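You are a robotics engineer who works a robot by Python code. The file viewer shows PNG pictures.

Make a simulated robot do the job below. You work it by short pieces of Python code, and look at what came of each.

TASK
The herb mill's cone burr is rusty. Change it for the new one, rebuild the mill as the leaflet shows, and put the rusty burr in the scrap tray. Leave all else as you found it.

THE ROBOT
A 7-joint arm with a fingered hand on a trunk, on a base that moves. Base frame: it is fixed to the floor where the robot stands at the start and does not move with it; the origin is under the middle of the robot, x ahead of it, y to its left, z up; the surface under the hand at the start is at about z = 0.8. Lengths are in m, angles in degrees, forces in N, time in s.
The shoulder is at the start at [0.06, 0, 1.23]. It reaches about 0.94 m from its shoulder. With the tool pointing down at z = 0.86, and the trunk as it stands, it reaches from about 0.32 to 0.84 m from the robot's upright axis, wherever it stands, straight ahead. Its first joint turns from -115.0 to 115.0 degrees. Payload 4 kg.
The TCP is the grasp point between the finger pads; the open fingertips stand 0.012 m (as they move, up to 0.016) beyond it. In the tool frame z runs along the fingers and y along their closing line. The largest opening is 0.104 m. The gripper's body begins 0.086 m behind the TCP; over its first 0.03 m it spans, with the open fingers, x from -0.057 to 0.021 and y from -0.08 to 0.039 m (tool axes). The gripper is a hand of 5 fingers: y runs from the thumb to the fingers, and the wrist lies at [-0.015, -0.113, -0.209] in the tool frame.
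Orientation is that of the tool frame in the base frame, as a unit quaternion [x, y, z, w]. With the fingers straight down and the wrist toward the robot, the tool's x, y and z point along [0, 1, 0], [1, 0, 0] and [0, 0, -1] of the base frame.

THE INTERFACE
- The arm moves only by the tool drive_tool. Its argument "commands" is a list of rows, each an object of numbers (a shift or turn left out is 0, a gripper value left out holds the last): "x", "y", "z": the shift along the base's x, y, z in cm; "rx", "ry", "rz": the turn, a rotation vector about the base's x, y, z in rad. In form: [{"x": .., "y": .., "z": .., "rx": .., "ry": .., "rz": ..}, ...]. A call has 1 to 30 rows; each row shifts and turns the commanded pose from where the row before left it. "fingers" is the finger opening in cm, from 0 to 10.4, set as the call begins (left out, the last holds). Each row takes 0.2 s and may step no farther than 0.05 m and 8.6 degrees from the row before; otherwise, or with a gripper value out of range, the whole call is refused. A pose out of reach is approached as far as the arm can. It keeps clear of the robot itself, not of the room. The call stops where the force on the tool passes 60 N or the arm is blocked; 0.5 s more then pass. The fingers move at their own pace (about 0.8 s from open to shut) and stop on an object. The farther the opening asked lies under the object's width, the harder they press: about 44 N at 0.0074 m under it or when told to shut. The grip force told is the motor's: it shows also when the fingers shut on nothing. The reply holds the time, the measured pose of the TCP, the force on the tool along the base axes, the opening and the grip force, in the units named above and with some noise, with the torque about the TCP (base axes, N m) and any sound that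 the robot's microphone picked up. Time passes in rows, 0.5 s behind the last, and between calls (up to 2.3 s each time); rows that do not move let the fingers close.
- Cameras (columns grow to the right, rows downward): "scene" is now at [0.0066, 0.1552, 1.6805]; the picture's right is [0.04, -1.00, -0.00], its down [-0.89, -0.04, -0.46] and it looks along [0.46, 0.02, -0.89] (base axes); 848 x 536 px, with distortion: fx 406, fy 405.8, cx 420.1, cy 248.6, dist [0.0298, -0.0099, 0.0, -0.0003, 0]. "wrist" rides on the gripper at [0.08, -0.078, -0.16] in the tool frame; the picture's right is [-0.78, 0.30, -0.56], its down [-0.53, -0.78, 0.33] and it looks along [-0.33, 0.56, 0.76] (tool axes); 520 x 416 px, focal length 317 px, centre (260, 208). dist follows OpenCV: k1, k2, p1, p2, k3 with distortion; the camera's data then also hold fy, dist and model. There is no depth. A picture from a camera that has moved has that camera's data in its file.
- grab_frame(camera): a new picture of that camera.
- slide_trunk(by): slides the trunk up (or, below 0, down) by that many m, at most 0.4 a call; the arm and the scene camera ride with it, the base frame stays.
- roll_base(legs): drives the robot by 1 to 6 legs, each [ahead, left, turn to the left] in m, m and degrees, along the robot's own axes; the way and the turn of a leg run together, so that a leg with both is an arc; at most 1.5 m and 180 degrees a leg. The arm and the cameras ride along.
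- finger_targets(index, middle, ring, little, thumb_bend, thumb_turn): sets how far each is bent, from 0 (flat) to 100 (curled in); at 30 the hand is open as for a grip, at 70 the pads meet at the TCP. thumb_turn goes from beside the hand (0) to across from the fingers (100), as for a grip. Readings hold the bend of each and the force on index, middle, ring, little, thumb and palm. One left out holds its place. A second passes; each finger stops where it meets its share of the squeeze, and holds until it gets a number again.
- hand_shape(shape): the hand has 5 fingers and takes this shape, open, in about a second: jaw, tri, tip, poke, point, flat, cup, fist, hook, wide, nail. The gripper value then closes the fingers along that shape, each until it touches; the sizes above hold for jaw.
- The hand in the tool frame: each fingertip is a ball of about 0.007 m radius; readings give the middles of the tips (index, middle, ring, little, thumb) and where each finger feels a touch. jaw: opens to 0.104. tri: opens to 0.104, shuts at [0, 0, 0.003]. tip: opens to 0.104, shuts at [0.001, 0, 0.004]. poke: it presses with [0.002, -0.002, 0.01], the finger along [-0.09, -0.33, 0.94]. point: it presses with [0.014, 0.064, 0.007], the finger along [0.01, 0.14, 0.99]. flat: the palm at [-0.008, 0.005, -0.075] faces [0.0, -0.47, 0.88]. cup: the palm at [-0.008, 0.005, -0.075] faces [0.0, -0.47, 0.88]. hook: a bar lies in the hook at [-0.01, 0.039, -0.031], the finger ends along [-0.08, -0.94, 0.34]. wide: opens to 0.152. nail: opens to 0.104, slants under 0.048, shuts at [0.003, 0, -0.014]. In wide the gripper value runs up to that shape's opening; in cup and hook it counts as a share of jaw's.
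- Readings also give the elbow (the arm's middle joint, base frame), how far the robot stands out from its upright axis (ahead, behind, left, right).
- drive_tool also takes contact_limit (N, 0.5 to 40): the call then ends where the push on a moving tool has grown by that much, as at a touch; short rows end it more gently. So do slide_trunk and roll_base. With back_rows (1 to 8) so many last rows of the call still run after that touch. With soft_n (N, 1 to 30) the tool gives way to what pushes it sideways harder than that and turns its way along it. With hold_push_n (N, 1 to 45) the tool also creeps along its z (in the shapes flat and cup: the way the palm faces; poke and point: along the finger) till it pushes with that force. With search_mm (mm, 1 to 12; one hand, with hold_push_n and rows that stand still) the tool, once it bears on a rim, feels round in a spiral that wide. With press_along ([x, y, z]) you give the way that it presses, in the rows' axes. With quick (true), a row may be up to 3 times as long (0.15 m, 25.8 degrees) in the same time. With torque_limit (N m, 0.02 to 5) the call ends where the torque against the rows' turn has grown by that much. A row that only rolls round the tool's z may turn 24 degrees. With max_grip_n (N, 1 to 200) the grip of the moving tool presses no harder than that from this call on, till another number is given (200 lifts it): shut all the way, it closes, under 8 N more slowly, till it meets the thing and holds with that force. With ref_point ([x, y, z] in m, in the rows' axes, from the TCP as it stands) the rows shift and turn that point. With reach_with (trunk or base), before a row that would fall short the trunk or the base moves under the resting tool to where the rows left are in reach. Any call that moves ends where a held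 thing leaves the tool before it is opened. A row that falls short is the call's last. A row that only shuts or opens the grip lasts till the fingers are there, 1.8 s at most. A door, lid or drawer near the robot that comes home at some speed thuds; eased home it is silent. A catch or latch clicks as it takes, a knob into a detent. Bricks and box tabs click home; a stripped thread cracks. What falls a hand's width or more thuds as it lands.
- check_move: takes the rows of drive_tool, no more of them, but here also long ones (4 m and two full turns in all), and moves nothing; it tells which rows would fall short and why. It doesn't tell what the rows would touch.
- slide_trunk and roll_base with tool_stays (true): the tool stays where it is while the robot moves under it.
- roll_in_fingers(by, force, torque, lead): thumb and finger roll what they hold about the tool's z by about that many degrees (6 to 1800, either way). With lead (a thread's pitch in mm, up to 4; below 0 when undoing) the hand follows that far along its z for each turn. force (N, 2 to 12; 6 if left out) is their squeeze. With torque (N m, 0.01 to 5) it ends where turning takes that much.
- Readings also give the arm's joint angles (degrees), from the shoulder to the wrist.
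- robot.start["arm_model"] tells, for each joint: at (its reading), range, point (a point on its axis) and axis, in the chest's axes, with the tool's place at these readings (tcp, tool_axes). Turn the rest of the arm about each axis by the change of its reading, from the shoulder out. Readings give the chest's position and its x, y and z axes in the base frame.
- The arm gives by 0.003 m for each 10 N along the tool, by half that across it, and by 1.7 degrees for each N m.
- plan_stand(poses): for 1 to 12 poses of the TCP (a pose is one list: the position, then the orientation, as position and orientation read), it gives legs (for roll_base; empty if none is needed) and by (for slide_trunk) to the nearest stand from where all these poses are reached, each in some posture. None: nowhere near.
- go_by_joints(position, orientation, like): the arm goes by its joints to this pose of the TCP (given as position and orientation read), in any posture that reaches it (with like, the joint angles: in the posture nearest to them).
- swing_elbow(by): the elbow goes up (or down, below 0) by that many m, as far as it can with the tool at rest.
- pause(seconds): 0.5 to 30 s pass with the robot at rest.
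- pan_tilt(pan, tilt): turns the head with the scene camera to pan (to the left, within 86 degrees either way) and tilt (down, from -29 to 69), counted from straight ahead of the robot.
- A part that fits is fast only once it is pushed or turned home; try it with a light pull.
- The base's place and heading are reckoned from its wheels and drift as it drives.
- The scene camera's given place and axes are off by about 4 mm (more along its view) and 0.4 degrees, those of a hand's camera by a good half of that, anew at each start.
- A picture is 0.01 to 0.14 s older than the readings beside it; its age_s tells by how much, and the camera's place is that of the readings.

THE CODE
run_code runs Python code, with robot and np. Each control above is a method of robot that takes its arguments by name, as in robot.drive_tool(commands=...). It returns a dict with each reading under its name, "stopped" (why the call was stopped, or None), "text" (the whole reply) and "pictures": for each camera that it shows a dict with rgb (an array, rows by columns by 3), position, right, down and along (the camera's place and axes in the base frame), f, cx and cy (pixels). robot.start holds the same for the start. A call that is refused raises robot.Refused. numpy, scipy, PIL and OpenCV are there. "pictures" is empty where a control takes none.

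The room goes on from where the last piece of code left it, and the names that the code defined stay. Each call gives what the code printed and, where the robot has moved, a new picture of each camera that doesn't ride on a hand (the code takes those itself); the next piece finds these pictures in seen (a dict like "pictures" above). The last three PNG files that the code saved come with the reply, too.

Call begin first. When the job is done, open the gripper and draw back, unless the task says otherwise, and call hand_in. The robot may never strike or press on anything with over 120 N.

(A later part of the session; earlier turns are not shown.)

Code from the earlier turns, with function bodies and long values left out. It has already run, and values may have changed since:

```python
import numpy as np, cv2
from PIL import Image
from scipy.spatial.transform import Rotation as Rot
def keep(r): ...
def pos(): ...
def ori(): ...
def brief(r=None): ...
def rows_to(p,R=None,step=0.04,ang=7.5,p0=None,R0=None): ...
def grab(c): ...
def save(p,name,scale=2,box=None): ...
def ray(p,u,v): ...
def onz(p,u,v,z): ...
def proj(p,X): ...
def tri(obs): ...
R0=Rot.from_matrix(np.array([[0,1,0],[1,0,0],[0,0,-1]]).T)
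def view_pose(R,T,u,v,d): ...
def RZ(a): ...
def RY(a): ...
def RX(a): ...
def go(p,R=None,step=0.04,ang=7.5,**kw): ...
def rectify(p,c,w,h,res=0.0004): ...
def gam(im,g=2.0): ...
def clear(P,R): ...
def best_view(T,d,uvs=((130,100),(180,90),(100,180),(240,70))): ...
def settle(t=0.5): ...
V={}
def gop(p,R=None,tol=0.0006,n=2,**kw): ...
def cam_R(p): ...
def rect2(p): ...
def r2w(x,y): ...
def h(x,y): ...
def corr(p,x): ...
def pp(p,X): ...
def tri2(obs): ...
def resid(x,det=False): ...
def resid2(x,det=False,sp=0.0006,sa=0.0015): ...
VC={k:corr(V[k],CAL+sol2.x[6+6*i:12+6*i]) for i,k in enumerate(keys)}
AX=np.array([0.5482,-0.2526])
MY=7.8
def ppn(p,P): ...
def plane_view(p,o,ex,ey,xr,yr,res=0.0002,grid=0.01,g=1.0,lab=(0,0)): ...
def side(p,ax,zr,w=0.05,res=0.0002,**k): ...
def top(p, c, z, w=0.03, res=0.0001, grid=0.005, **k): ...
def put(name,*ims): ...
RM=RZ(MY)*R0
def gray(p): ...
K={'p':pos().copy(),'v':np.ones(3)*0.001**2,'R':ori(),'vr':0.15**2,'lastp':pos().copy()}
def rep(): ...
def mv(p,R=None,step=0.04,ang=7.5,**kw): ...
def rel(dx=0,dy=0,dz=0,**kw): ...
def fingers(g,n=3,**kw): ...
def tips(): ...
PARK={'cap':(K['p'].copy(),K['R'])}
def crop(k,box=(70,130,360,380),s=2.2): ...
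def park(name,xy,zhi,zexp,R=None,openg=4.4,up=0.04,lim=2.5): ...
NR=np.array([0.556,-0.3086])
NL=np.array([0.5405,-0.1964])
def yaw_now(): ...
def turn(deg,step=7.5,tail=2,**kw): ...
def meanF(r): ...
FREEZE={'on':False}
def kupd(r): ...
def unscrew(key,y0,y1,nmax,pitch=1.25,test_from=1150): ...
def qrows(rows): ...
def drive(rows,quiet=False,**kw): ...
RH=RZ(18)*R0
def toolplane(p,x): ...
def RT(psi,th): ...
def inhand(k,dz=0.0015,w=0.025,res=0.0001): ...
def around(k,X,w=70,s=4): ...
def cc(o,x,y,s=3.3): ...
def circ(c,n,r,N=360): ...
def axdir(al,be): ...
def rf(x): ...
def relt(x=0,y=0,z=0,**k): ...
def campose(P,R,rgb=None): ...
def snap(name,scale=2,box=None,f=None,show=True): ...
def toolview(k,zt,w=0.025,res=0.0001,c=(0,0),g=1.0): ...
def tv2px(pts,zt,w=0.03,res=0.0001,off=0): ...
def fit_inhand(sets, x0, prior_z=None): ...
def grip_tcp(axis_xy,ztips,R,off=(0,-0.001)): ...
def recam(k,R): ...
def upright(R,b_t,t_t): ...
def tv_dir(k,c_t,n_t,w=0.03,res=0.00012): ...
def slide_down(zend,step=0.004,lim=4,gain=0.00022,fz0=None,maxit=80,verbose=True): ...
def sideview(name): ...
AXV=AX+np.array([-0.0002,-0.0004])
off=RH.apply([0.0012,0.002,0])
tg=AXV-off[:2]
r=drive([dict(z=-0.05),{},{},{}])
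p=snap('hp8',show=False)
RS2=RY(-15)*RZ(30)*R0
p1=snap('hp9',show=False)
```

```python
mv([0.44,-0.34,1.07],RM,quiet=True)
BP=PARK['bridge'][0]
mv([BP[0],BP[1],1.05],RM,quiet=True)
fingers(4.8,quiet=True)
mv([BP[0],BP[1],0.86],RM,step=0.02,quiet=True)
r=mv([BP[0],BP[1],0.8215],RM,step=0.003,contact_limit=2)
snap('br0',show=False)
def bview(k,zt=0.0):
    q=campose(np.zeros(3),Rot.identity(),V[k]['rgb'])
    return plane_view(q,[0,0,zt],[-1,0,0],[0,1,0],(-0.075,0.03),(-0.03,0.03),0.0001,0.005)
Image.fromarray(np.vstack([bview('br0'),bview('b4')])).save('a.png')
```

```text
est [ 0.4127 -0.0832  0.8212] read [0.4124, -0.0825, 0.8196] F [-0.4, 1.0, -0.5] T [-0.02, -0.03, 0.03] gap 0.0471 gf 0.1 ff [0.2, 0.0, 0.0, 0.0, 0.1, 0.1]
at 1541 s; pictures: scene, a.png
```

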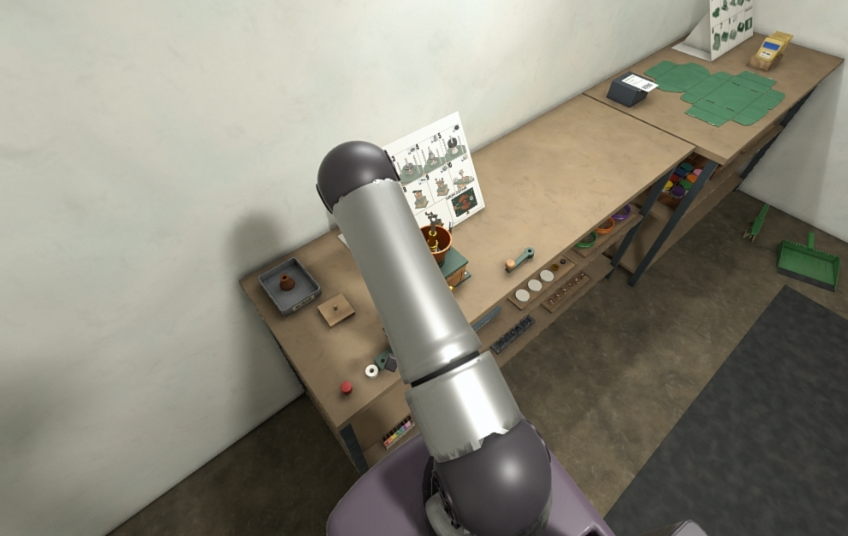

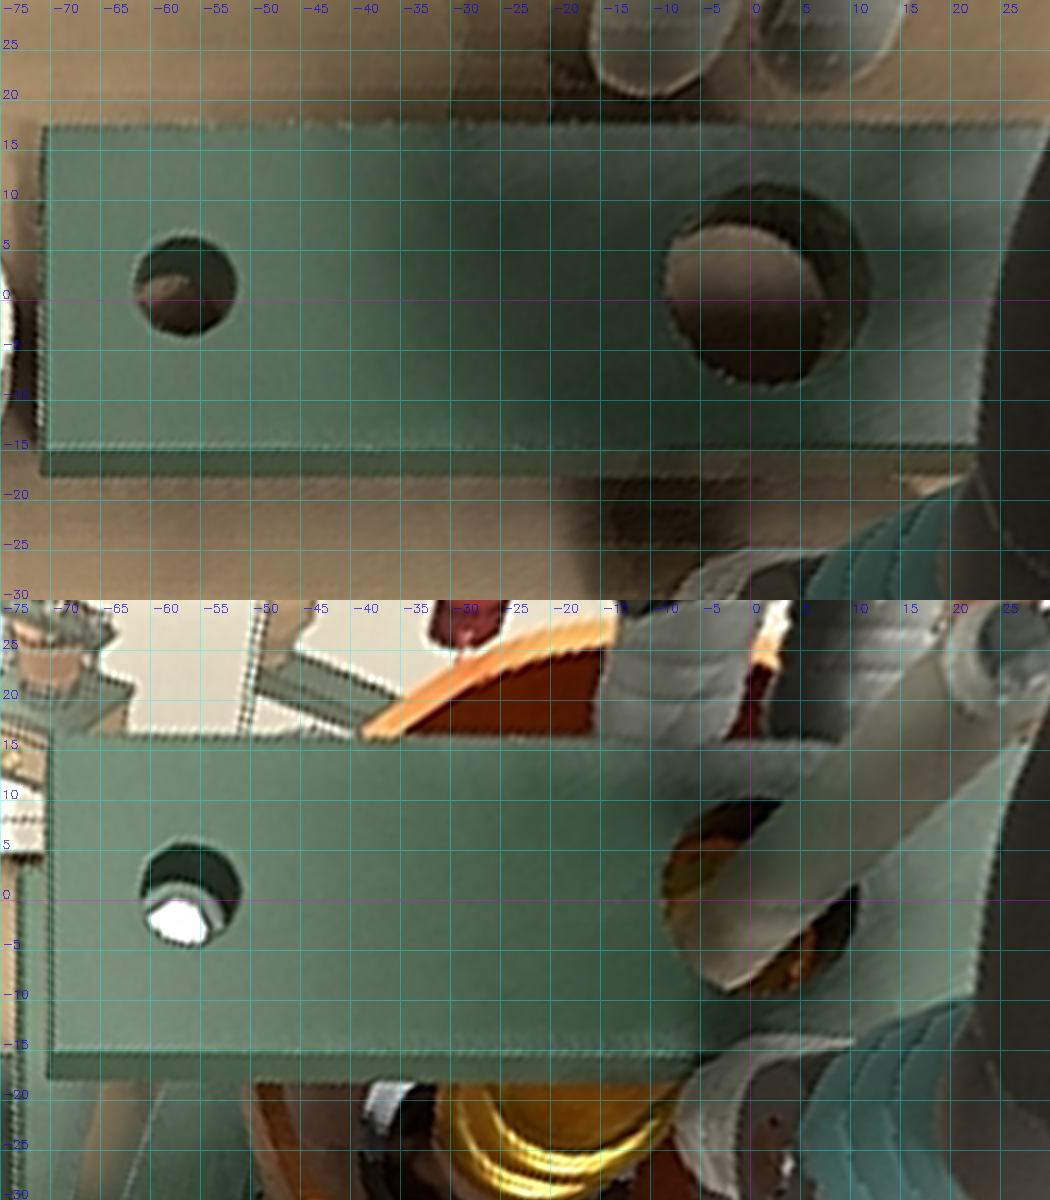

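```python
rel(dz=0.0024,quiet=True)
snap('br1',show=False)
r=fingers(0,n=6,max_grip_n=11); print(r['touch'],r['fingertips'])
r=rel(dz=0.015,step=0.001,contact_limit=4); print(r.get('touch'))
snap('br2',show=False)
Image.fromarray(np.vstack([bview('br1'),bview('br2')])).save('a.png')
```

```text
est [ 0.4127 -0.0834  0.8231] read [0.4124, -0.0843, 0.822] F [0.1, -0.08, 0.13] T [-0.02, 0.01, 0.02] gap 0.028 gf 10.9 ff [4.2, 5.7, 0.0, 0.0, 9.7, 0.1] 
[[0.0083, 0.014, 0.0041], [-0.0085, 0.014, 0.0036], None, None, [0.0003, -0.0182, 0.0033]] [[0.0091, 0.0195, 0.0035], [-0.0092, 0.0188, 0.0036], [-0.0248, -0.007, -0.0628], [-0.036, -0.0071, -0.0688], [-0.0002, -0.0229, 0.0028]]
est [ 0.4126 -0.0833  0.838 ] read [0.4116, -0.0828, 0.8374] F [0.0, 0.3, -2.3] T [0.02, 0.01, -0.03] gap 0.028 gf 10.4 ff [4.1, 5.6, 0.1, 0.0, 9.7, 0.0] 
[[0.0093, 0.014, 0.0045], [-0.0068, 0.0148, 0.0037], None, None, [0.0003, -0.0178, 0.0031]]
at 1548 s; pictures: scene, a.png
```

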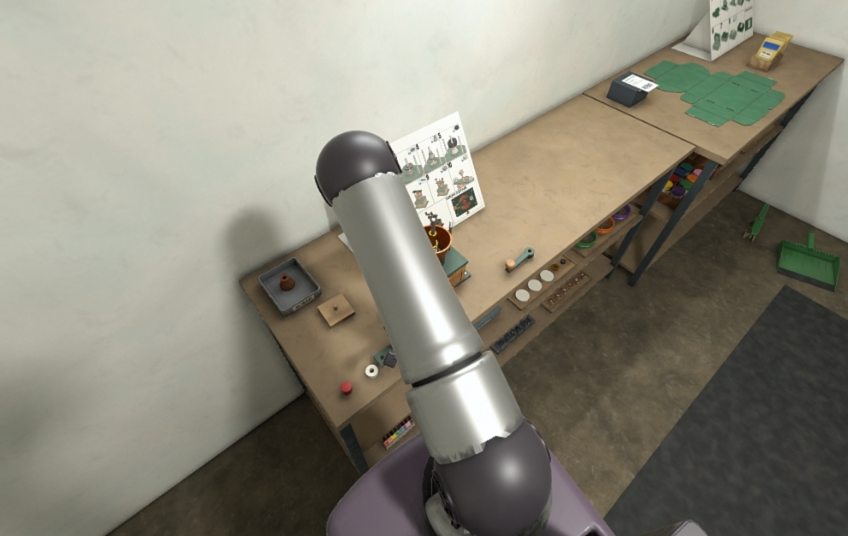

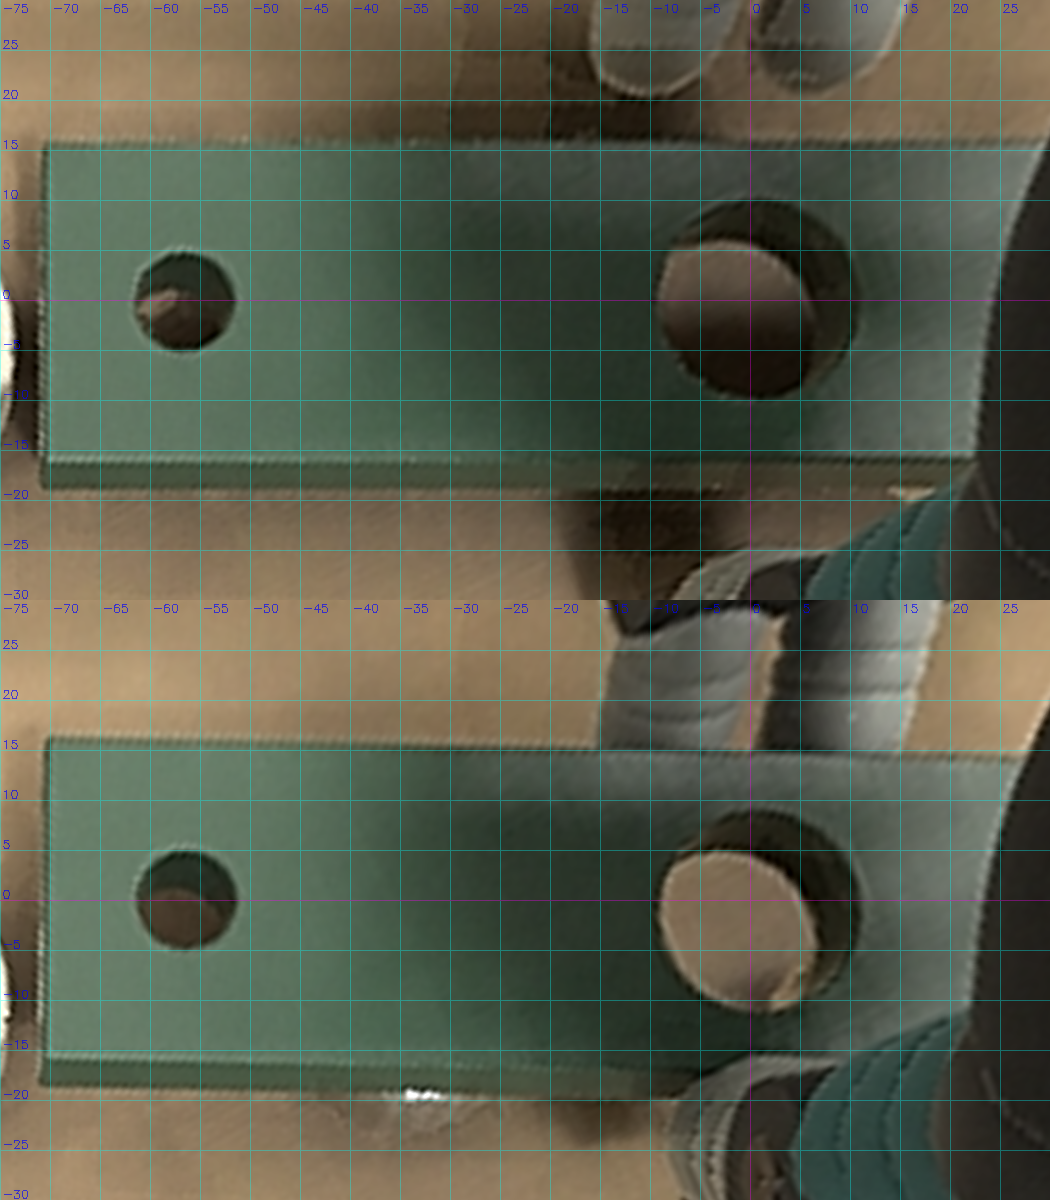

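```python
RBr=RZ(MY+0.9)*R0
tg=np.array([0.5482,-0.2524])+RM.apply([0,0.0014,0])[:2]
mv([K['p'][0],K['p'][1],1.07],RM,step=0.02,quiet=True)
mv([tg[0],tg[1],1.07],RBr,step=0.02,quiet=True)
r=mv([tg[0],tg[1],1.001],RBr,step=0.003,contact_limit=2.5)
p=snap('br3',show=False)
recam('b4',RM); recam('b6',RM); recam('b3',RM)
Image.fromarray(np.vstack([bview('br3'),bview('b4')])).save('a.png')
def mview(p,z):
    return plane_view(p,[AX[0],AX[1],z],RM.apply([-1,0,0]),RM.apply([0,1,0]),(-0.075,0.03),(-0.02,0.02),0.0001,0.005)
Image.fromarray(np.vstack([mview(p,0.990),mview(p,p['est'][2]+0.001),mview(VC['b4'],0.990)])).save('b.png')
```

```text
est [ 0.5495 -0.2522  1.0009] read [0.5493, -0.2518, 1.0007] F [0.1, 0.5, -0.7] T [0.0, -0.01, 0.0] gap 0.0269 gf 10.8 ff [3.7, 6.4, 0.0, 0.0, 9.9, 0.0]
at 1560 s; pictures: scene, a.png, b.png
```

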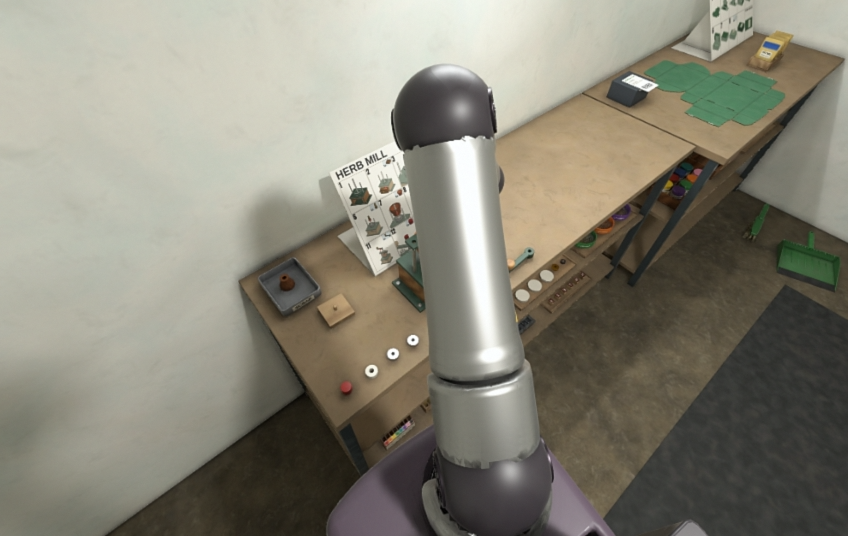

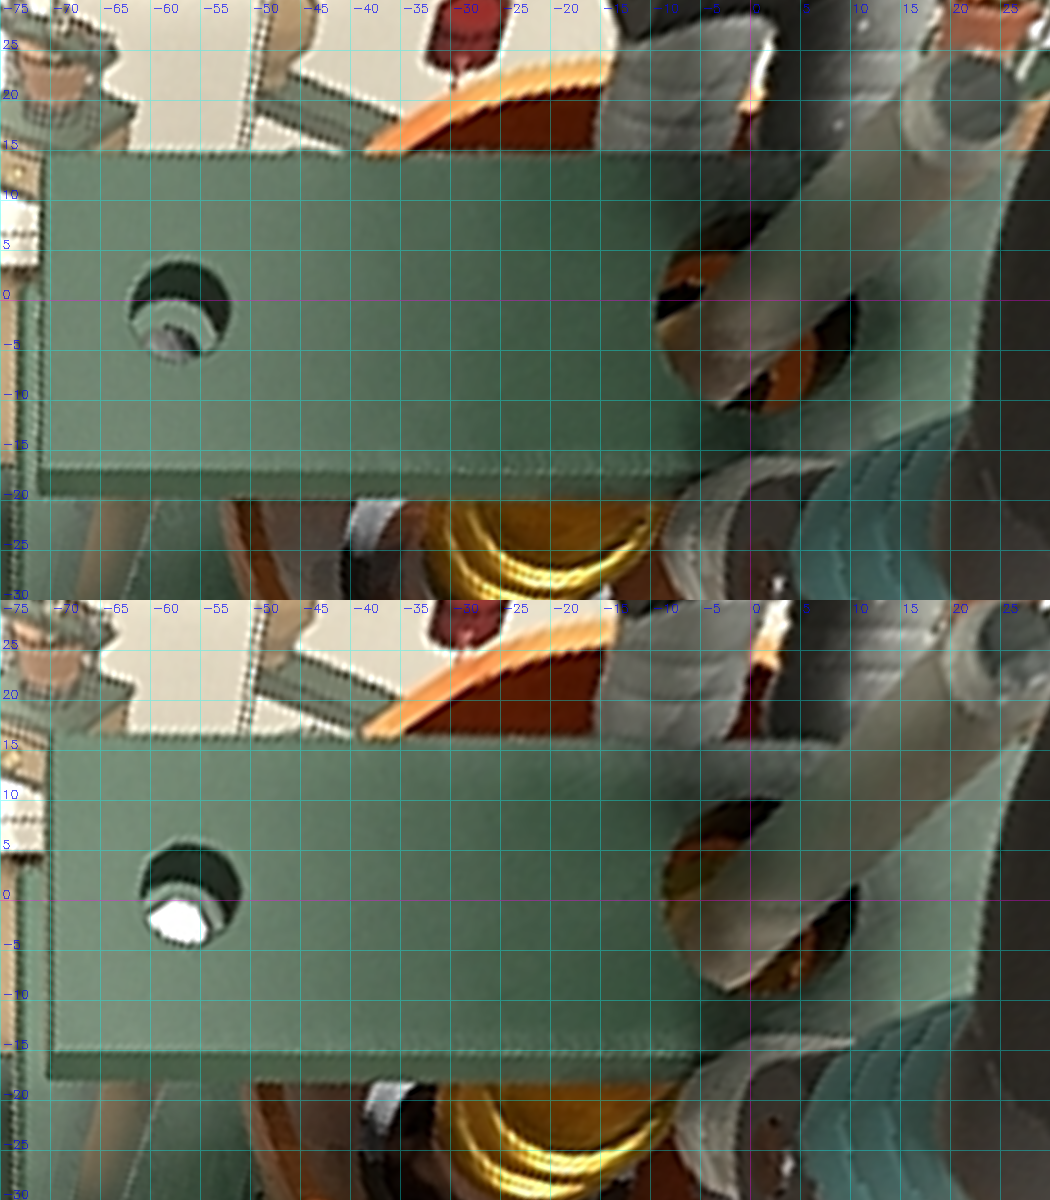

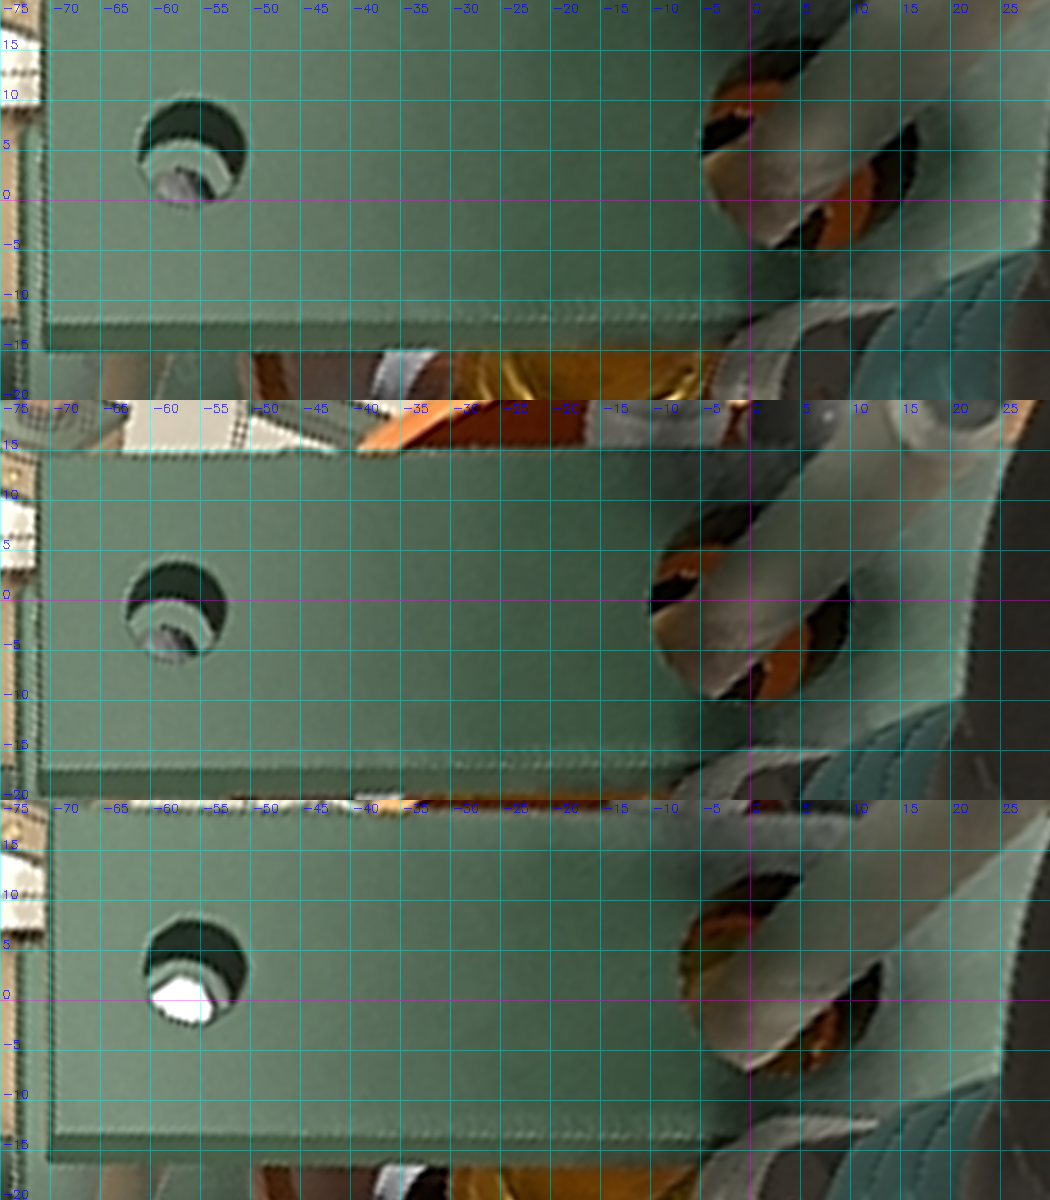

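```python
mv(K['p'],RZ(MY+0.1)*R0,quiet=True)
FREEZE['on']=True
drive([{},{},{}],quiet=True)
print(slide_down(0.981,step=0.003,lim=2.5,fz0=1.5))
p=snap('br4',show=False)
Image.fromarray(np.vstack([bview('br4'),bview('b3')])).save('a.png')
```

```text
[ 0.5494 -0.2522  0.9979] 0.9988 [-0.07 -0.12 -0.76] [3.6, 6.4, 0.1, 0.0, 10.1, 0.0] 
[ 0.5494 -0.2522  0.9949] 0.9941 [ 0.06 -0.01 -0.63] [3.6, 6.5, 0.1, 0.0, 10.0, 0.0] 
[ 0.5494 -0.2522  0.9935] 0.9936 [-0.24  0.41 -0.99] [3.6, 5.9, 0.0, 0.0, 9.9, 0.1] STOP
[ 0.5494 -0.2522  0.9905] 0.991 [-0.36 -0.01 -0.09] [4.3, 6.2, 0.0, 0.1, 10.5, 0.0] 
[ 0.5494 -0.2522  0.9875] 0.9883 [-0.12  0.08 -0.82] [4.3, 6.3, 0.1, 0.0, 10.6, 0.0] 
[ 0.5494 -0.2522  0.9845] 0.985 [-0.15  0.16 -0.63] [3.6, 6.4, 0.1, 0.0, 9.8, 0.0] 
[ 0.5494 -0.2522  0.9815] 0.9818 [ 0.78  0.25 -1.26] [4.6, 6.3, 0.0, 0.0, 10.1, 0.1] 
[ 0.5496 -0.2522  0.981 ] 0.9817 [ 0.77  0.13 -0.92] [4.5, 6.1, 0.0, 0.1, 10.1, 0.0] 
end
at 1574 s; pictures: scene, a.png
```

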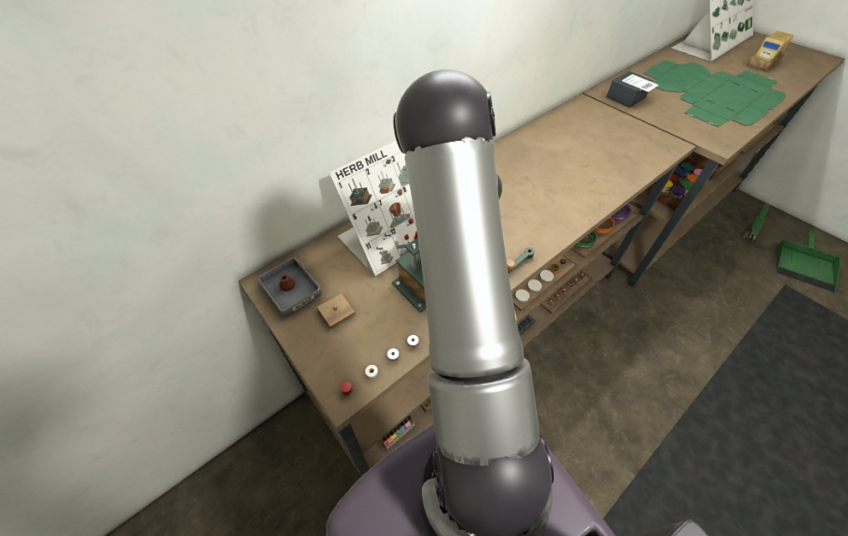

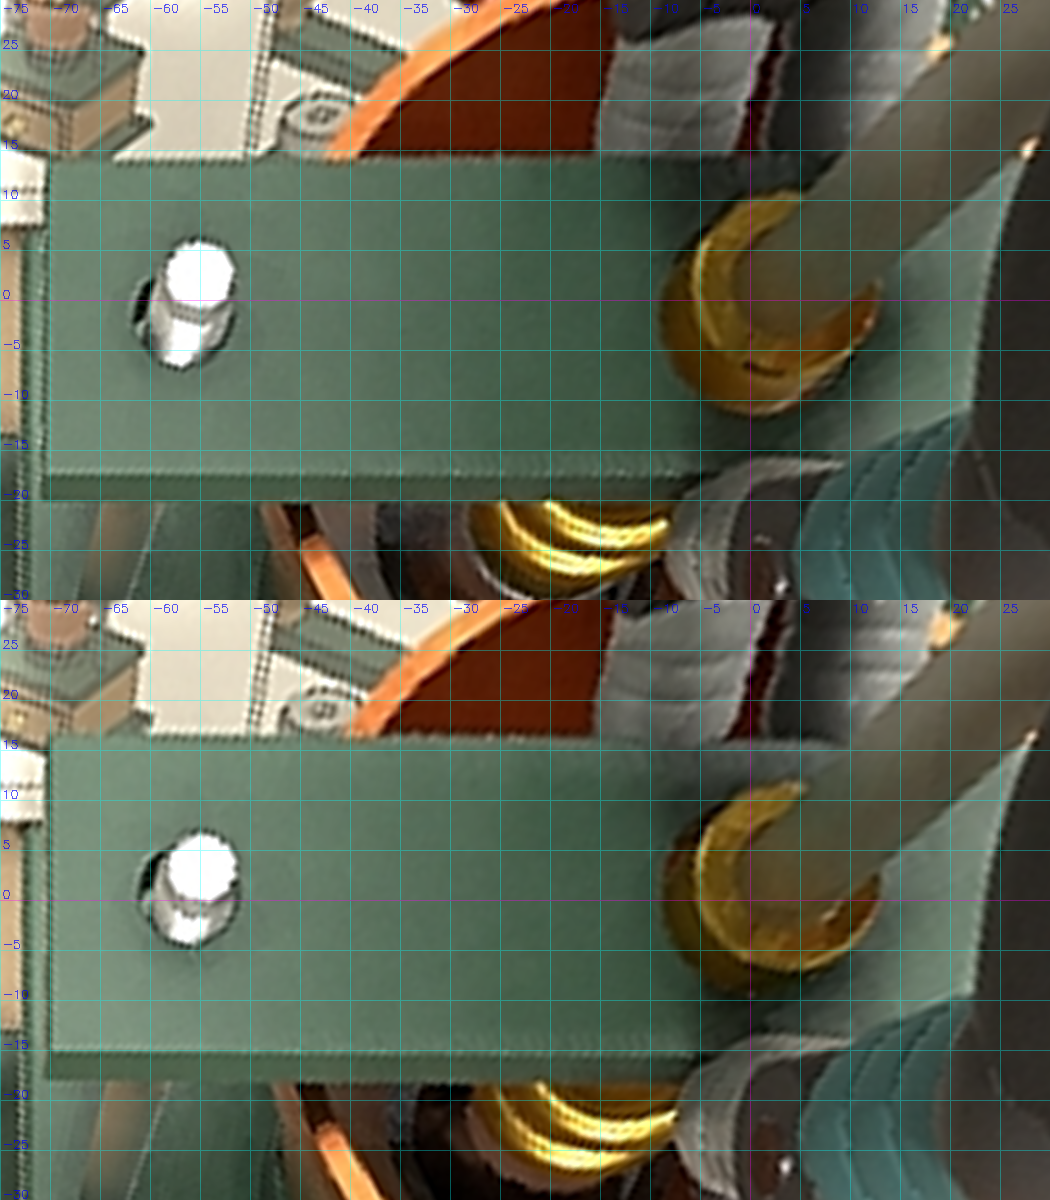

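```python
import inspect
print(K, FREEZE)
r=robot.pause(seconds=0.5); print(r['text'])
```

```text
{'p': array([ 0.5496, -0.2522,  0.981 ]), 'v': array([0., 0., 0.]), 'R': Rotation.from_matrix(array([[-0.1376,  0.9905,  0.0004],
                            [ 0.9905,  0.1376, -0.0001],
                            [-0.0002,  0.0003, -1.    ]])), 'vr': 0.009664384709183264, 'lastp': array([ 0.5502, -0.2521,  0.9817])} {'on': True}
clock: 1574.8
position: [0.5502, -0.2521, 0.9818]
orientation: [0.656, 0.754, -0.001, 0.002]
force: [0.9, 0.6, -1.2]
mean force: [0.55, -0.33, -1.03]
torque: [0.03, -0.02, 0.02]
finger_gap: 0.0275
grasp_force: 10.7
shape: tri
bend: [61.0, 61.0, 100.0, 100.0, 58.0, 100.0]
finger forces: [4.5, 6.1, 0.1, 0.1, 10.2, 0.1]
fingertips: [[0.0078, 0.0184, 0.0042], [-0.0082, 0.0187, 0.0027], [-0.0258, -0.0033, -0.065], [-0.0363, -0.0057, -0.071], [-0.0003, -0.0225, 0.0026]]
touch: [[0.0085, 0.0138, 0.0041], [-0.0085, 0.0139, 0.0026], -, -, [-0.0002, -0.0183, 0.0025]]
joint angles: [21.9, 48.9, -20.2, 95.3, -95.3, -37.5, 68.6]
elbow: [0.3047, -0.0999, 1.4623]
trunk travel left (down, up): [-0.809, 0.181]
robot x, y, heading: [0.0027, -0.0011, -0.2]
stands out: [0.609, 0.276, 0.276, 0.336]
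chest position: [0.0024, -0.0003, 1.2295]
chest axes: [[1.0, 0.0, -0.0017], [0.0, 1.0, 0.0003], [0.0017, -0.0003, 1.0]]
head pan, tilt: [-31.9, 49.9]
at 1575 s; pictures: scene
```

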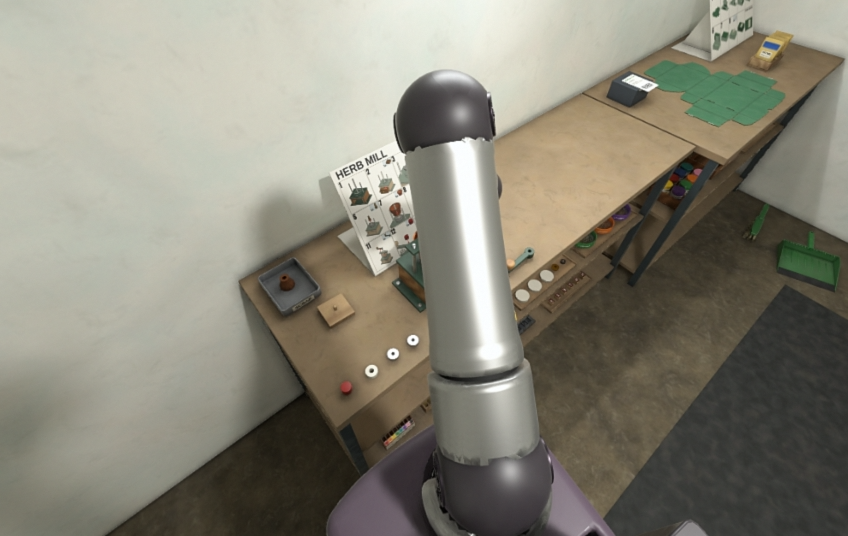

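```python
snap('bs0',show=False)
r=drive([dict(z=-0.1)]*7,contact_limit=3); 
r=drive([{}]*3); rep()
snap('bs1',show=False)
put('a.png',cv2.resize(V['bs0']['rgb'],None,fx=1.8,fy=1.8),cv2.resize(V['bs1']['rgb'],None,fx=1.8,fy=1.8))
```

```text
est [ 0.5496 -0.2522  0.977 ] read [0.5505, -0.2517, 0.977] F [0.3, 0.1, 0.5] T [0.02, 0.03, -0.04] gap 0.028 gf 11.2 ff [4.7, 6.3, 0.0, 0.0, 11.0, 0.0] STOP stopped in row 7: the force on the tool changed by as much as was asked; the commanded pose now lies on the row's line, as far along as the tool got
est [ 0.5496 -0.2522  0.977 ] read [0.5499, -0.2518, 0.9778] F [0.26, 0.45, -0.02] T [-0.01, 0.05, 0.01] gap 0.0279 gf 11.1 ff [4.7, 6.4, 0.0, 0.0, 10.8, 0.0] 
est [ 0.5496 -0.2522  0.977 ] read [0.5499, -0.2518, 0.9778] F [0.26, 0.45, -0.02] T [-0.01, 0.05, 0.01] gap 0.0279 gf 11.1 ff [4.7, 6.4, 0.0, 0.0, 10.8, 0.0]
at 1578 s; pictures: scene, a.png
```

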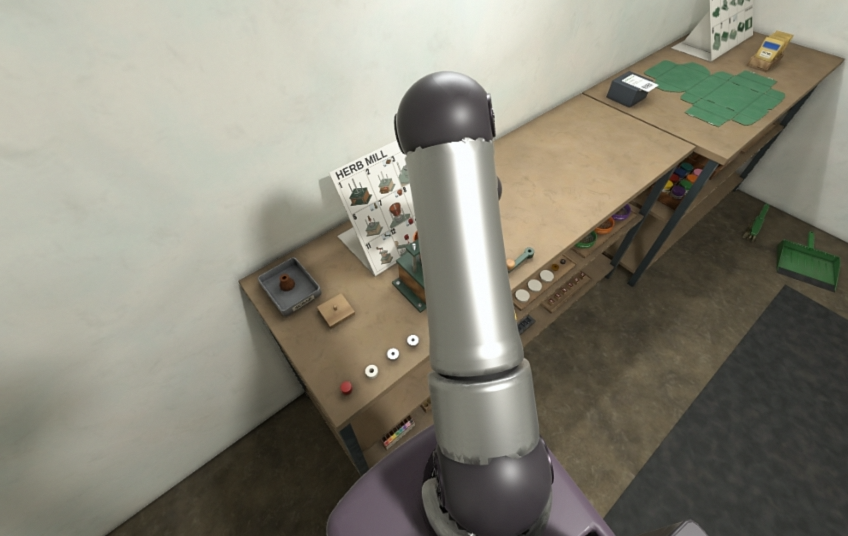

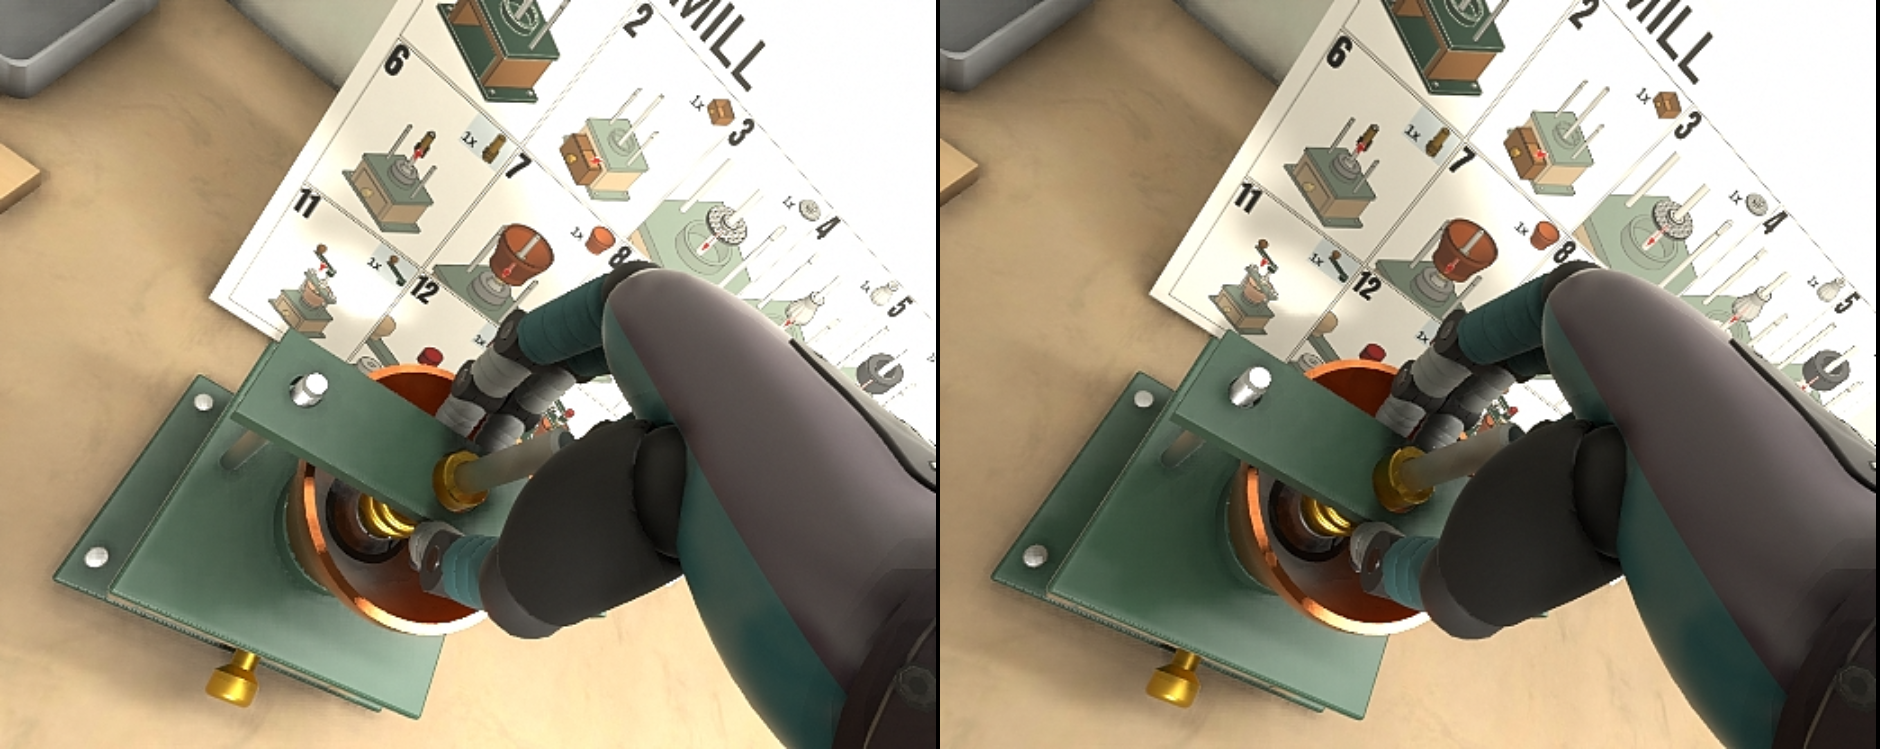

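```python
r=drive([dict(z=-0.1)]+[{}]*3); 
r=drive([dict(z=0.08)]+[{}]*2,quiet=True)
fingers(4.8,n=4)
FREEZE['on']=False
snap('bs2',show=False)
r=mv([K['p'][0],K['p'][1],1.0],None,step=0.008,contact_limit=4)
r=mv([K['p'][0],K['p'][1],1.075],None,step=0.02)
snap('bs3',show=False)
print(V['b0']['est'],V['b0']['Rk'].as_quat())
put('a.png',cv2.resize(V['bs2']['rgb'],None,fx=1.8,fy=1.8),cv2.resize(V['bs3']['rgb'],None,fx=1.8,fy=1.8))
put('b.png',cv2.resize(V['b0']['rgb'],None,fx=1.8,fy=1.8))
```

```text
est [ 0.5496 -0.2522  0.976 ] read [0.5499, -0.2517, 0.9775] F [-0.29, 0.02, 0.8] T [0.01, 0.02, -0.04] gap 0.028 gf 11.2 ff [4.6, 6.2, 0.0, 0.0, 11.2, 0.0] 
est [ 0.5496 -0.2522  0.9768] read [0.5501, -0.2519, 0.9766] F [0.08, 0.04, 0.41] T [0.0, -0.01, 0.0] gap 0.0483 gf 0.1 ff [0.1, 0.1, 0.0, 0.0, 0.1, 0.0] 
est [ 0.5495 -0.2517  1.0002] read [0.5492, -0.2508, 1.0003] F [-1.1, 0.6, 0.3] T [-0.02, 0.0, 0.01] gap 0.0483 gf 0.0 ff [0.0, 0.0, 0.0, 0.0, 0.0, 0.0] 
est [ 0.5494 -0.2518  1.0745] read [0.5492, -0.2522, 1.0737] F [0.3, -0.4, 0.1] T [0.02, 0.0, -0.01] gap 0.0483 gf 0.0 ff [0.1, 0.0, 0.0, 0.0, 0.0, 0.0] 
Traceback (most recent call last):
  File "code119", line 9, in <module>
    print(V['b0']['est'],V['b0']['Rk'].as_quat())
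                         ~~~~~~~^^^^^^
KeyError: 'Rk'
at 1586 s; pictures: scene
```

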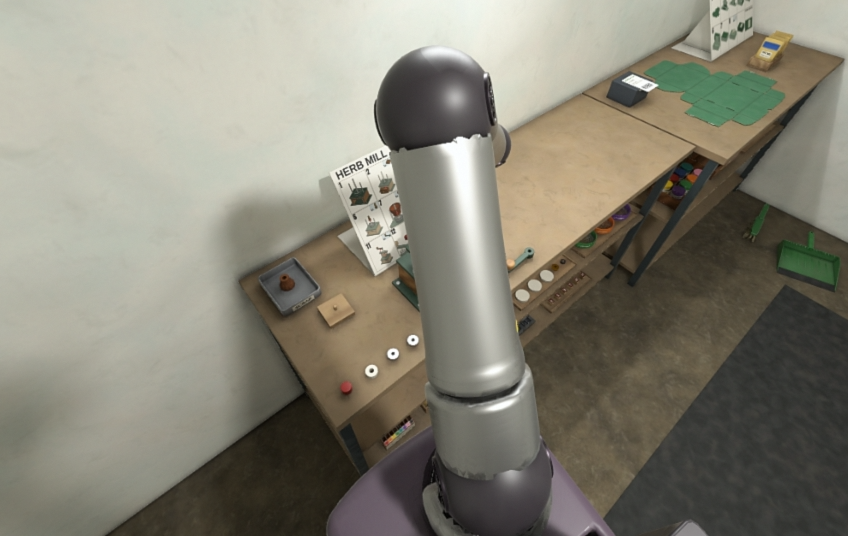

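```python
print(V['b0'].keys(), V['b0']['est'])
put('a.png',cv2.resize(V['bs2']['rgb'],None,fx=1.8,fy=1.8),cv2.resize(V['bs3']['rgb'],None,fx=1.8,fy=1.8))
put('b.png',cv2.resize(V['b0']['rgb'],None,fx=1.8,fy=1.8))
print(list(V.keys()))
```

```text
dict_keys(['position', 'right', 'down', 'along', 'f', 'cx', 'cy', 'age_s', 'rgb', 'tcp', 'R', 'est']) [ 0.5402 -0.3001  1.0605]
['v1', 'v2', 'v3', 'v4', 'v5', 'w1', 'w2', 'w3', 'h_tri', 'h_tip', 'c1', 'c2', 'c3', 'c4', 'c5', 'c6', 'k0', 'k1', 'k2', 'k3', 'k4', 'k5', 'k6', 'k7', 'k8', 'k9', 'r0', 'r1', 'r2', 'r3', 'ring_p0', 'ring_p1', 'ring_p2', 'n0', 'n1', 'n2', 'n3', 'n4', 'n5', 'n6', 'n7', 'n8', 'n9', 'n10', 'n11', 'n12', 'nutR_p0', 'nutR_p1', 'nutR_p2', 'l0', 'l1', 'l2', 'l3', 'l4', 'nutL_p0', 'nutL_p1', 'nutL_p2', 'b0', 'b1', 'b2', 'b3', 'b4', 'b5', 'b6', 'bridge_p0', 'bridge_p1', 'bridge_p2', 'h0', 'h1', 'h2', 'h3', 'h4', 'h5', 'h6', 'h7', 'hopper_p0', 'hopper_p1', 'hopper_p2', 's0', 's1', 's2', 's3', 's4', 's5', 's6', 's7', 's8', 's9', 's10', 's11', 'nb0', 'ht', 'hp', 't0', 't1', 't2', 't3', 't4', 't5', 't6', 't7', 't8', 't9', 't10', 'o0', 'o1', 'o2', 'o3', 'o4', 'o5', 'o6', 'o7', 'o8', 'o9', 'o10', 'e0', 'e1', 'e2', 'e3', 'e4', 'e5', 'e6', 'e7', 'g0', 'g1', 'g2', 'g3', 'g4', 'g5', 'g6', 'g7', 'g8', 'f0', 'f1', 'f2', 'f3', 'f4', 'f5', 'f6', 'f7', 'f8', 'f9', 'f10', 'u0', 'u1', 'u2', 'u3', 'u4', 'u5', 'u6', 'u7', 'u8', 'u9', 'sl0', 'sl1', 'sl2', 'sl3', 'sl4', 'sl5', 'sl6', 'sl7', 'hp0', 'hp1', 'hp2', 'hp3', 'hp4', 'hp5', 'hp6', 'hp7', 'hp8', 'hp9', 'br0', 'br1', 'br2', 'br3', 'br4', 'bs0', 'bs1', 'bs2', 'bs3']
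at 1586 s; pictures: a.png, b.png
```

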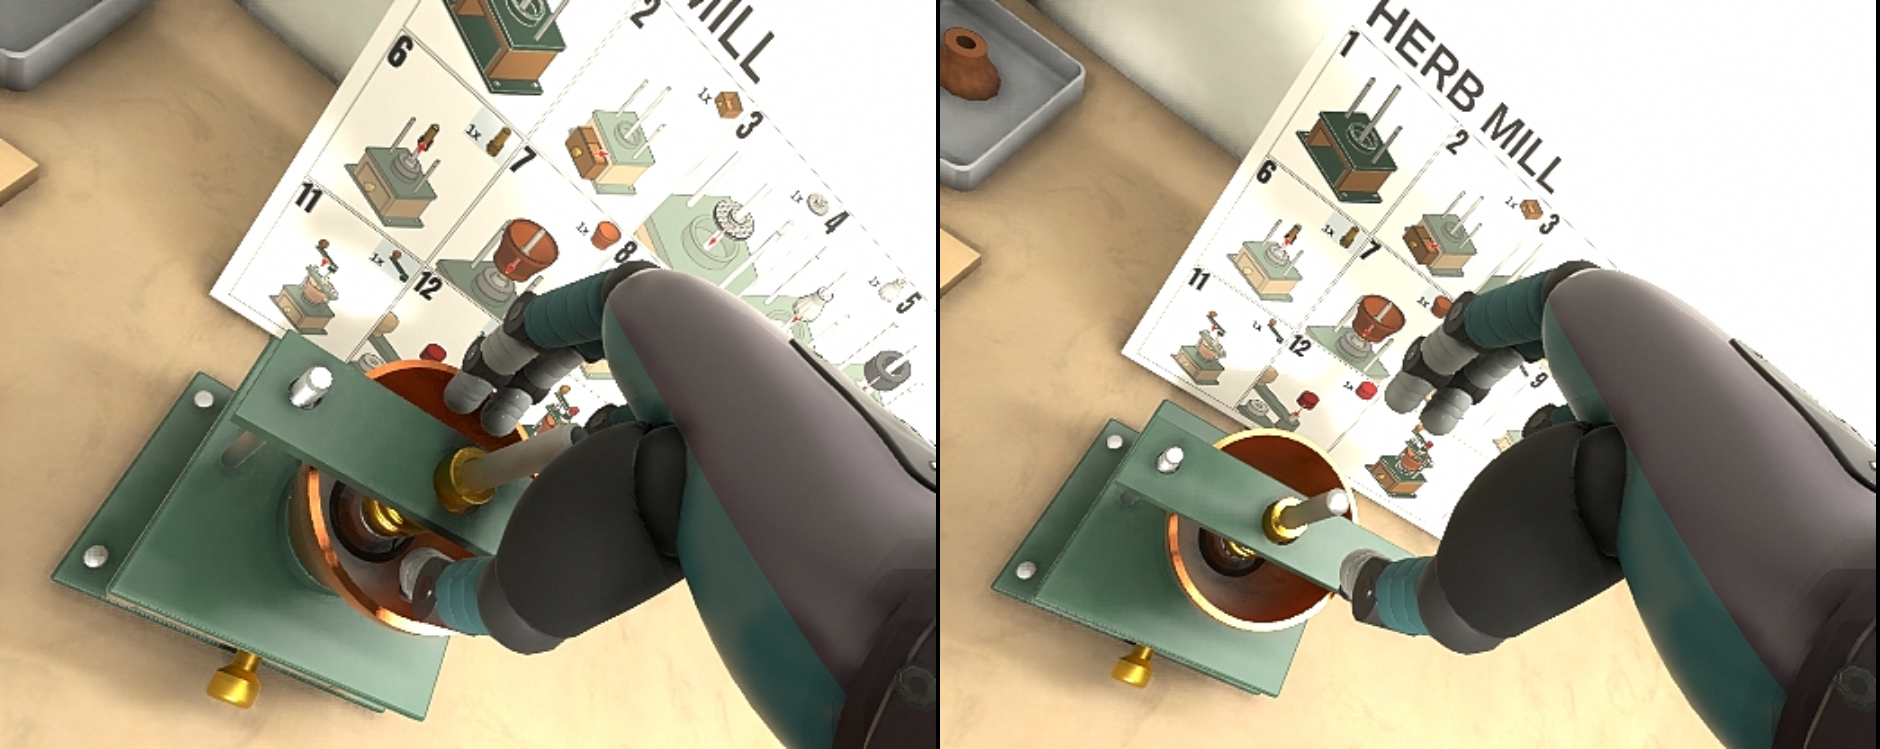

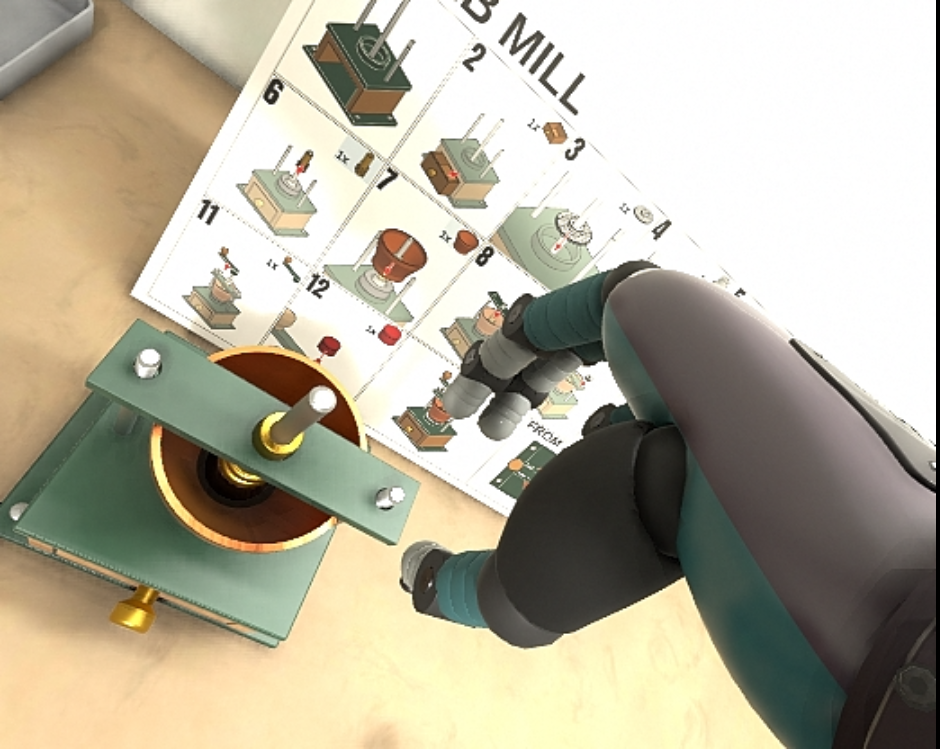

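```python
mv(V['b0']['est'],RM,step=0.02)
snap('bs4',show=False)
put('a.png',cv2.resize(V['b0']['rgb'][150:370,0:280],None,fx=3.2,fy=3.2,interpolation=cv2.INTER_CUBIC),cv2.resize(V['bs4']['rgb'][150:370,0:280],None,fx=3.2,fy=3.2,interpolation=cv2.INTER_CUBIC))
put('b.png',top(VC['bs4'],NR,0.990,w=0.02,res=0.0001),top(VC['bs4'],NL,0.990,w=0.02,res=0.0001),top(VC['bs4'],AX,1.032,w=0.02,res=0.0001))
```

```text
est [ 0.54   -0.3002  1.0611] read [0.5395, -0.3004, 1.0624] F [0.4, -0.2, 0.1] T [0.01, -0.01, 0.03] gap 0.0483 gf 0.0 ff [0.0, 0.1, 0.0, 0.0, 0.0, 0.0]
at 1587 s; pictures: scene, a.png, b.png
```

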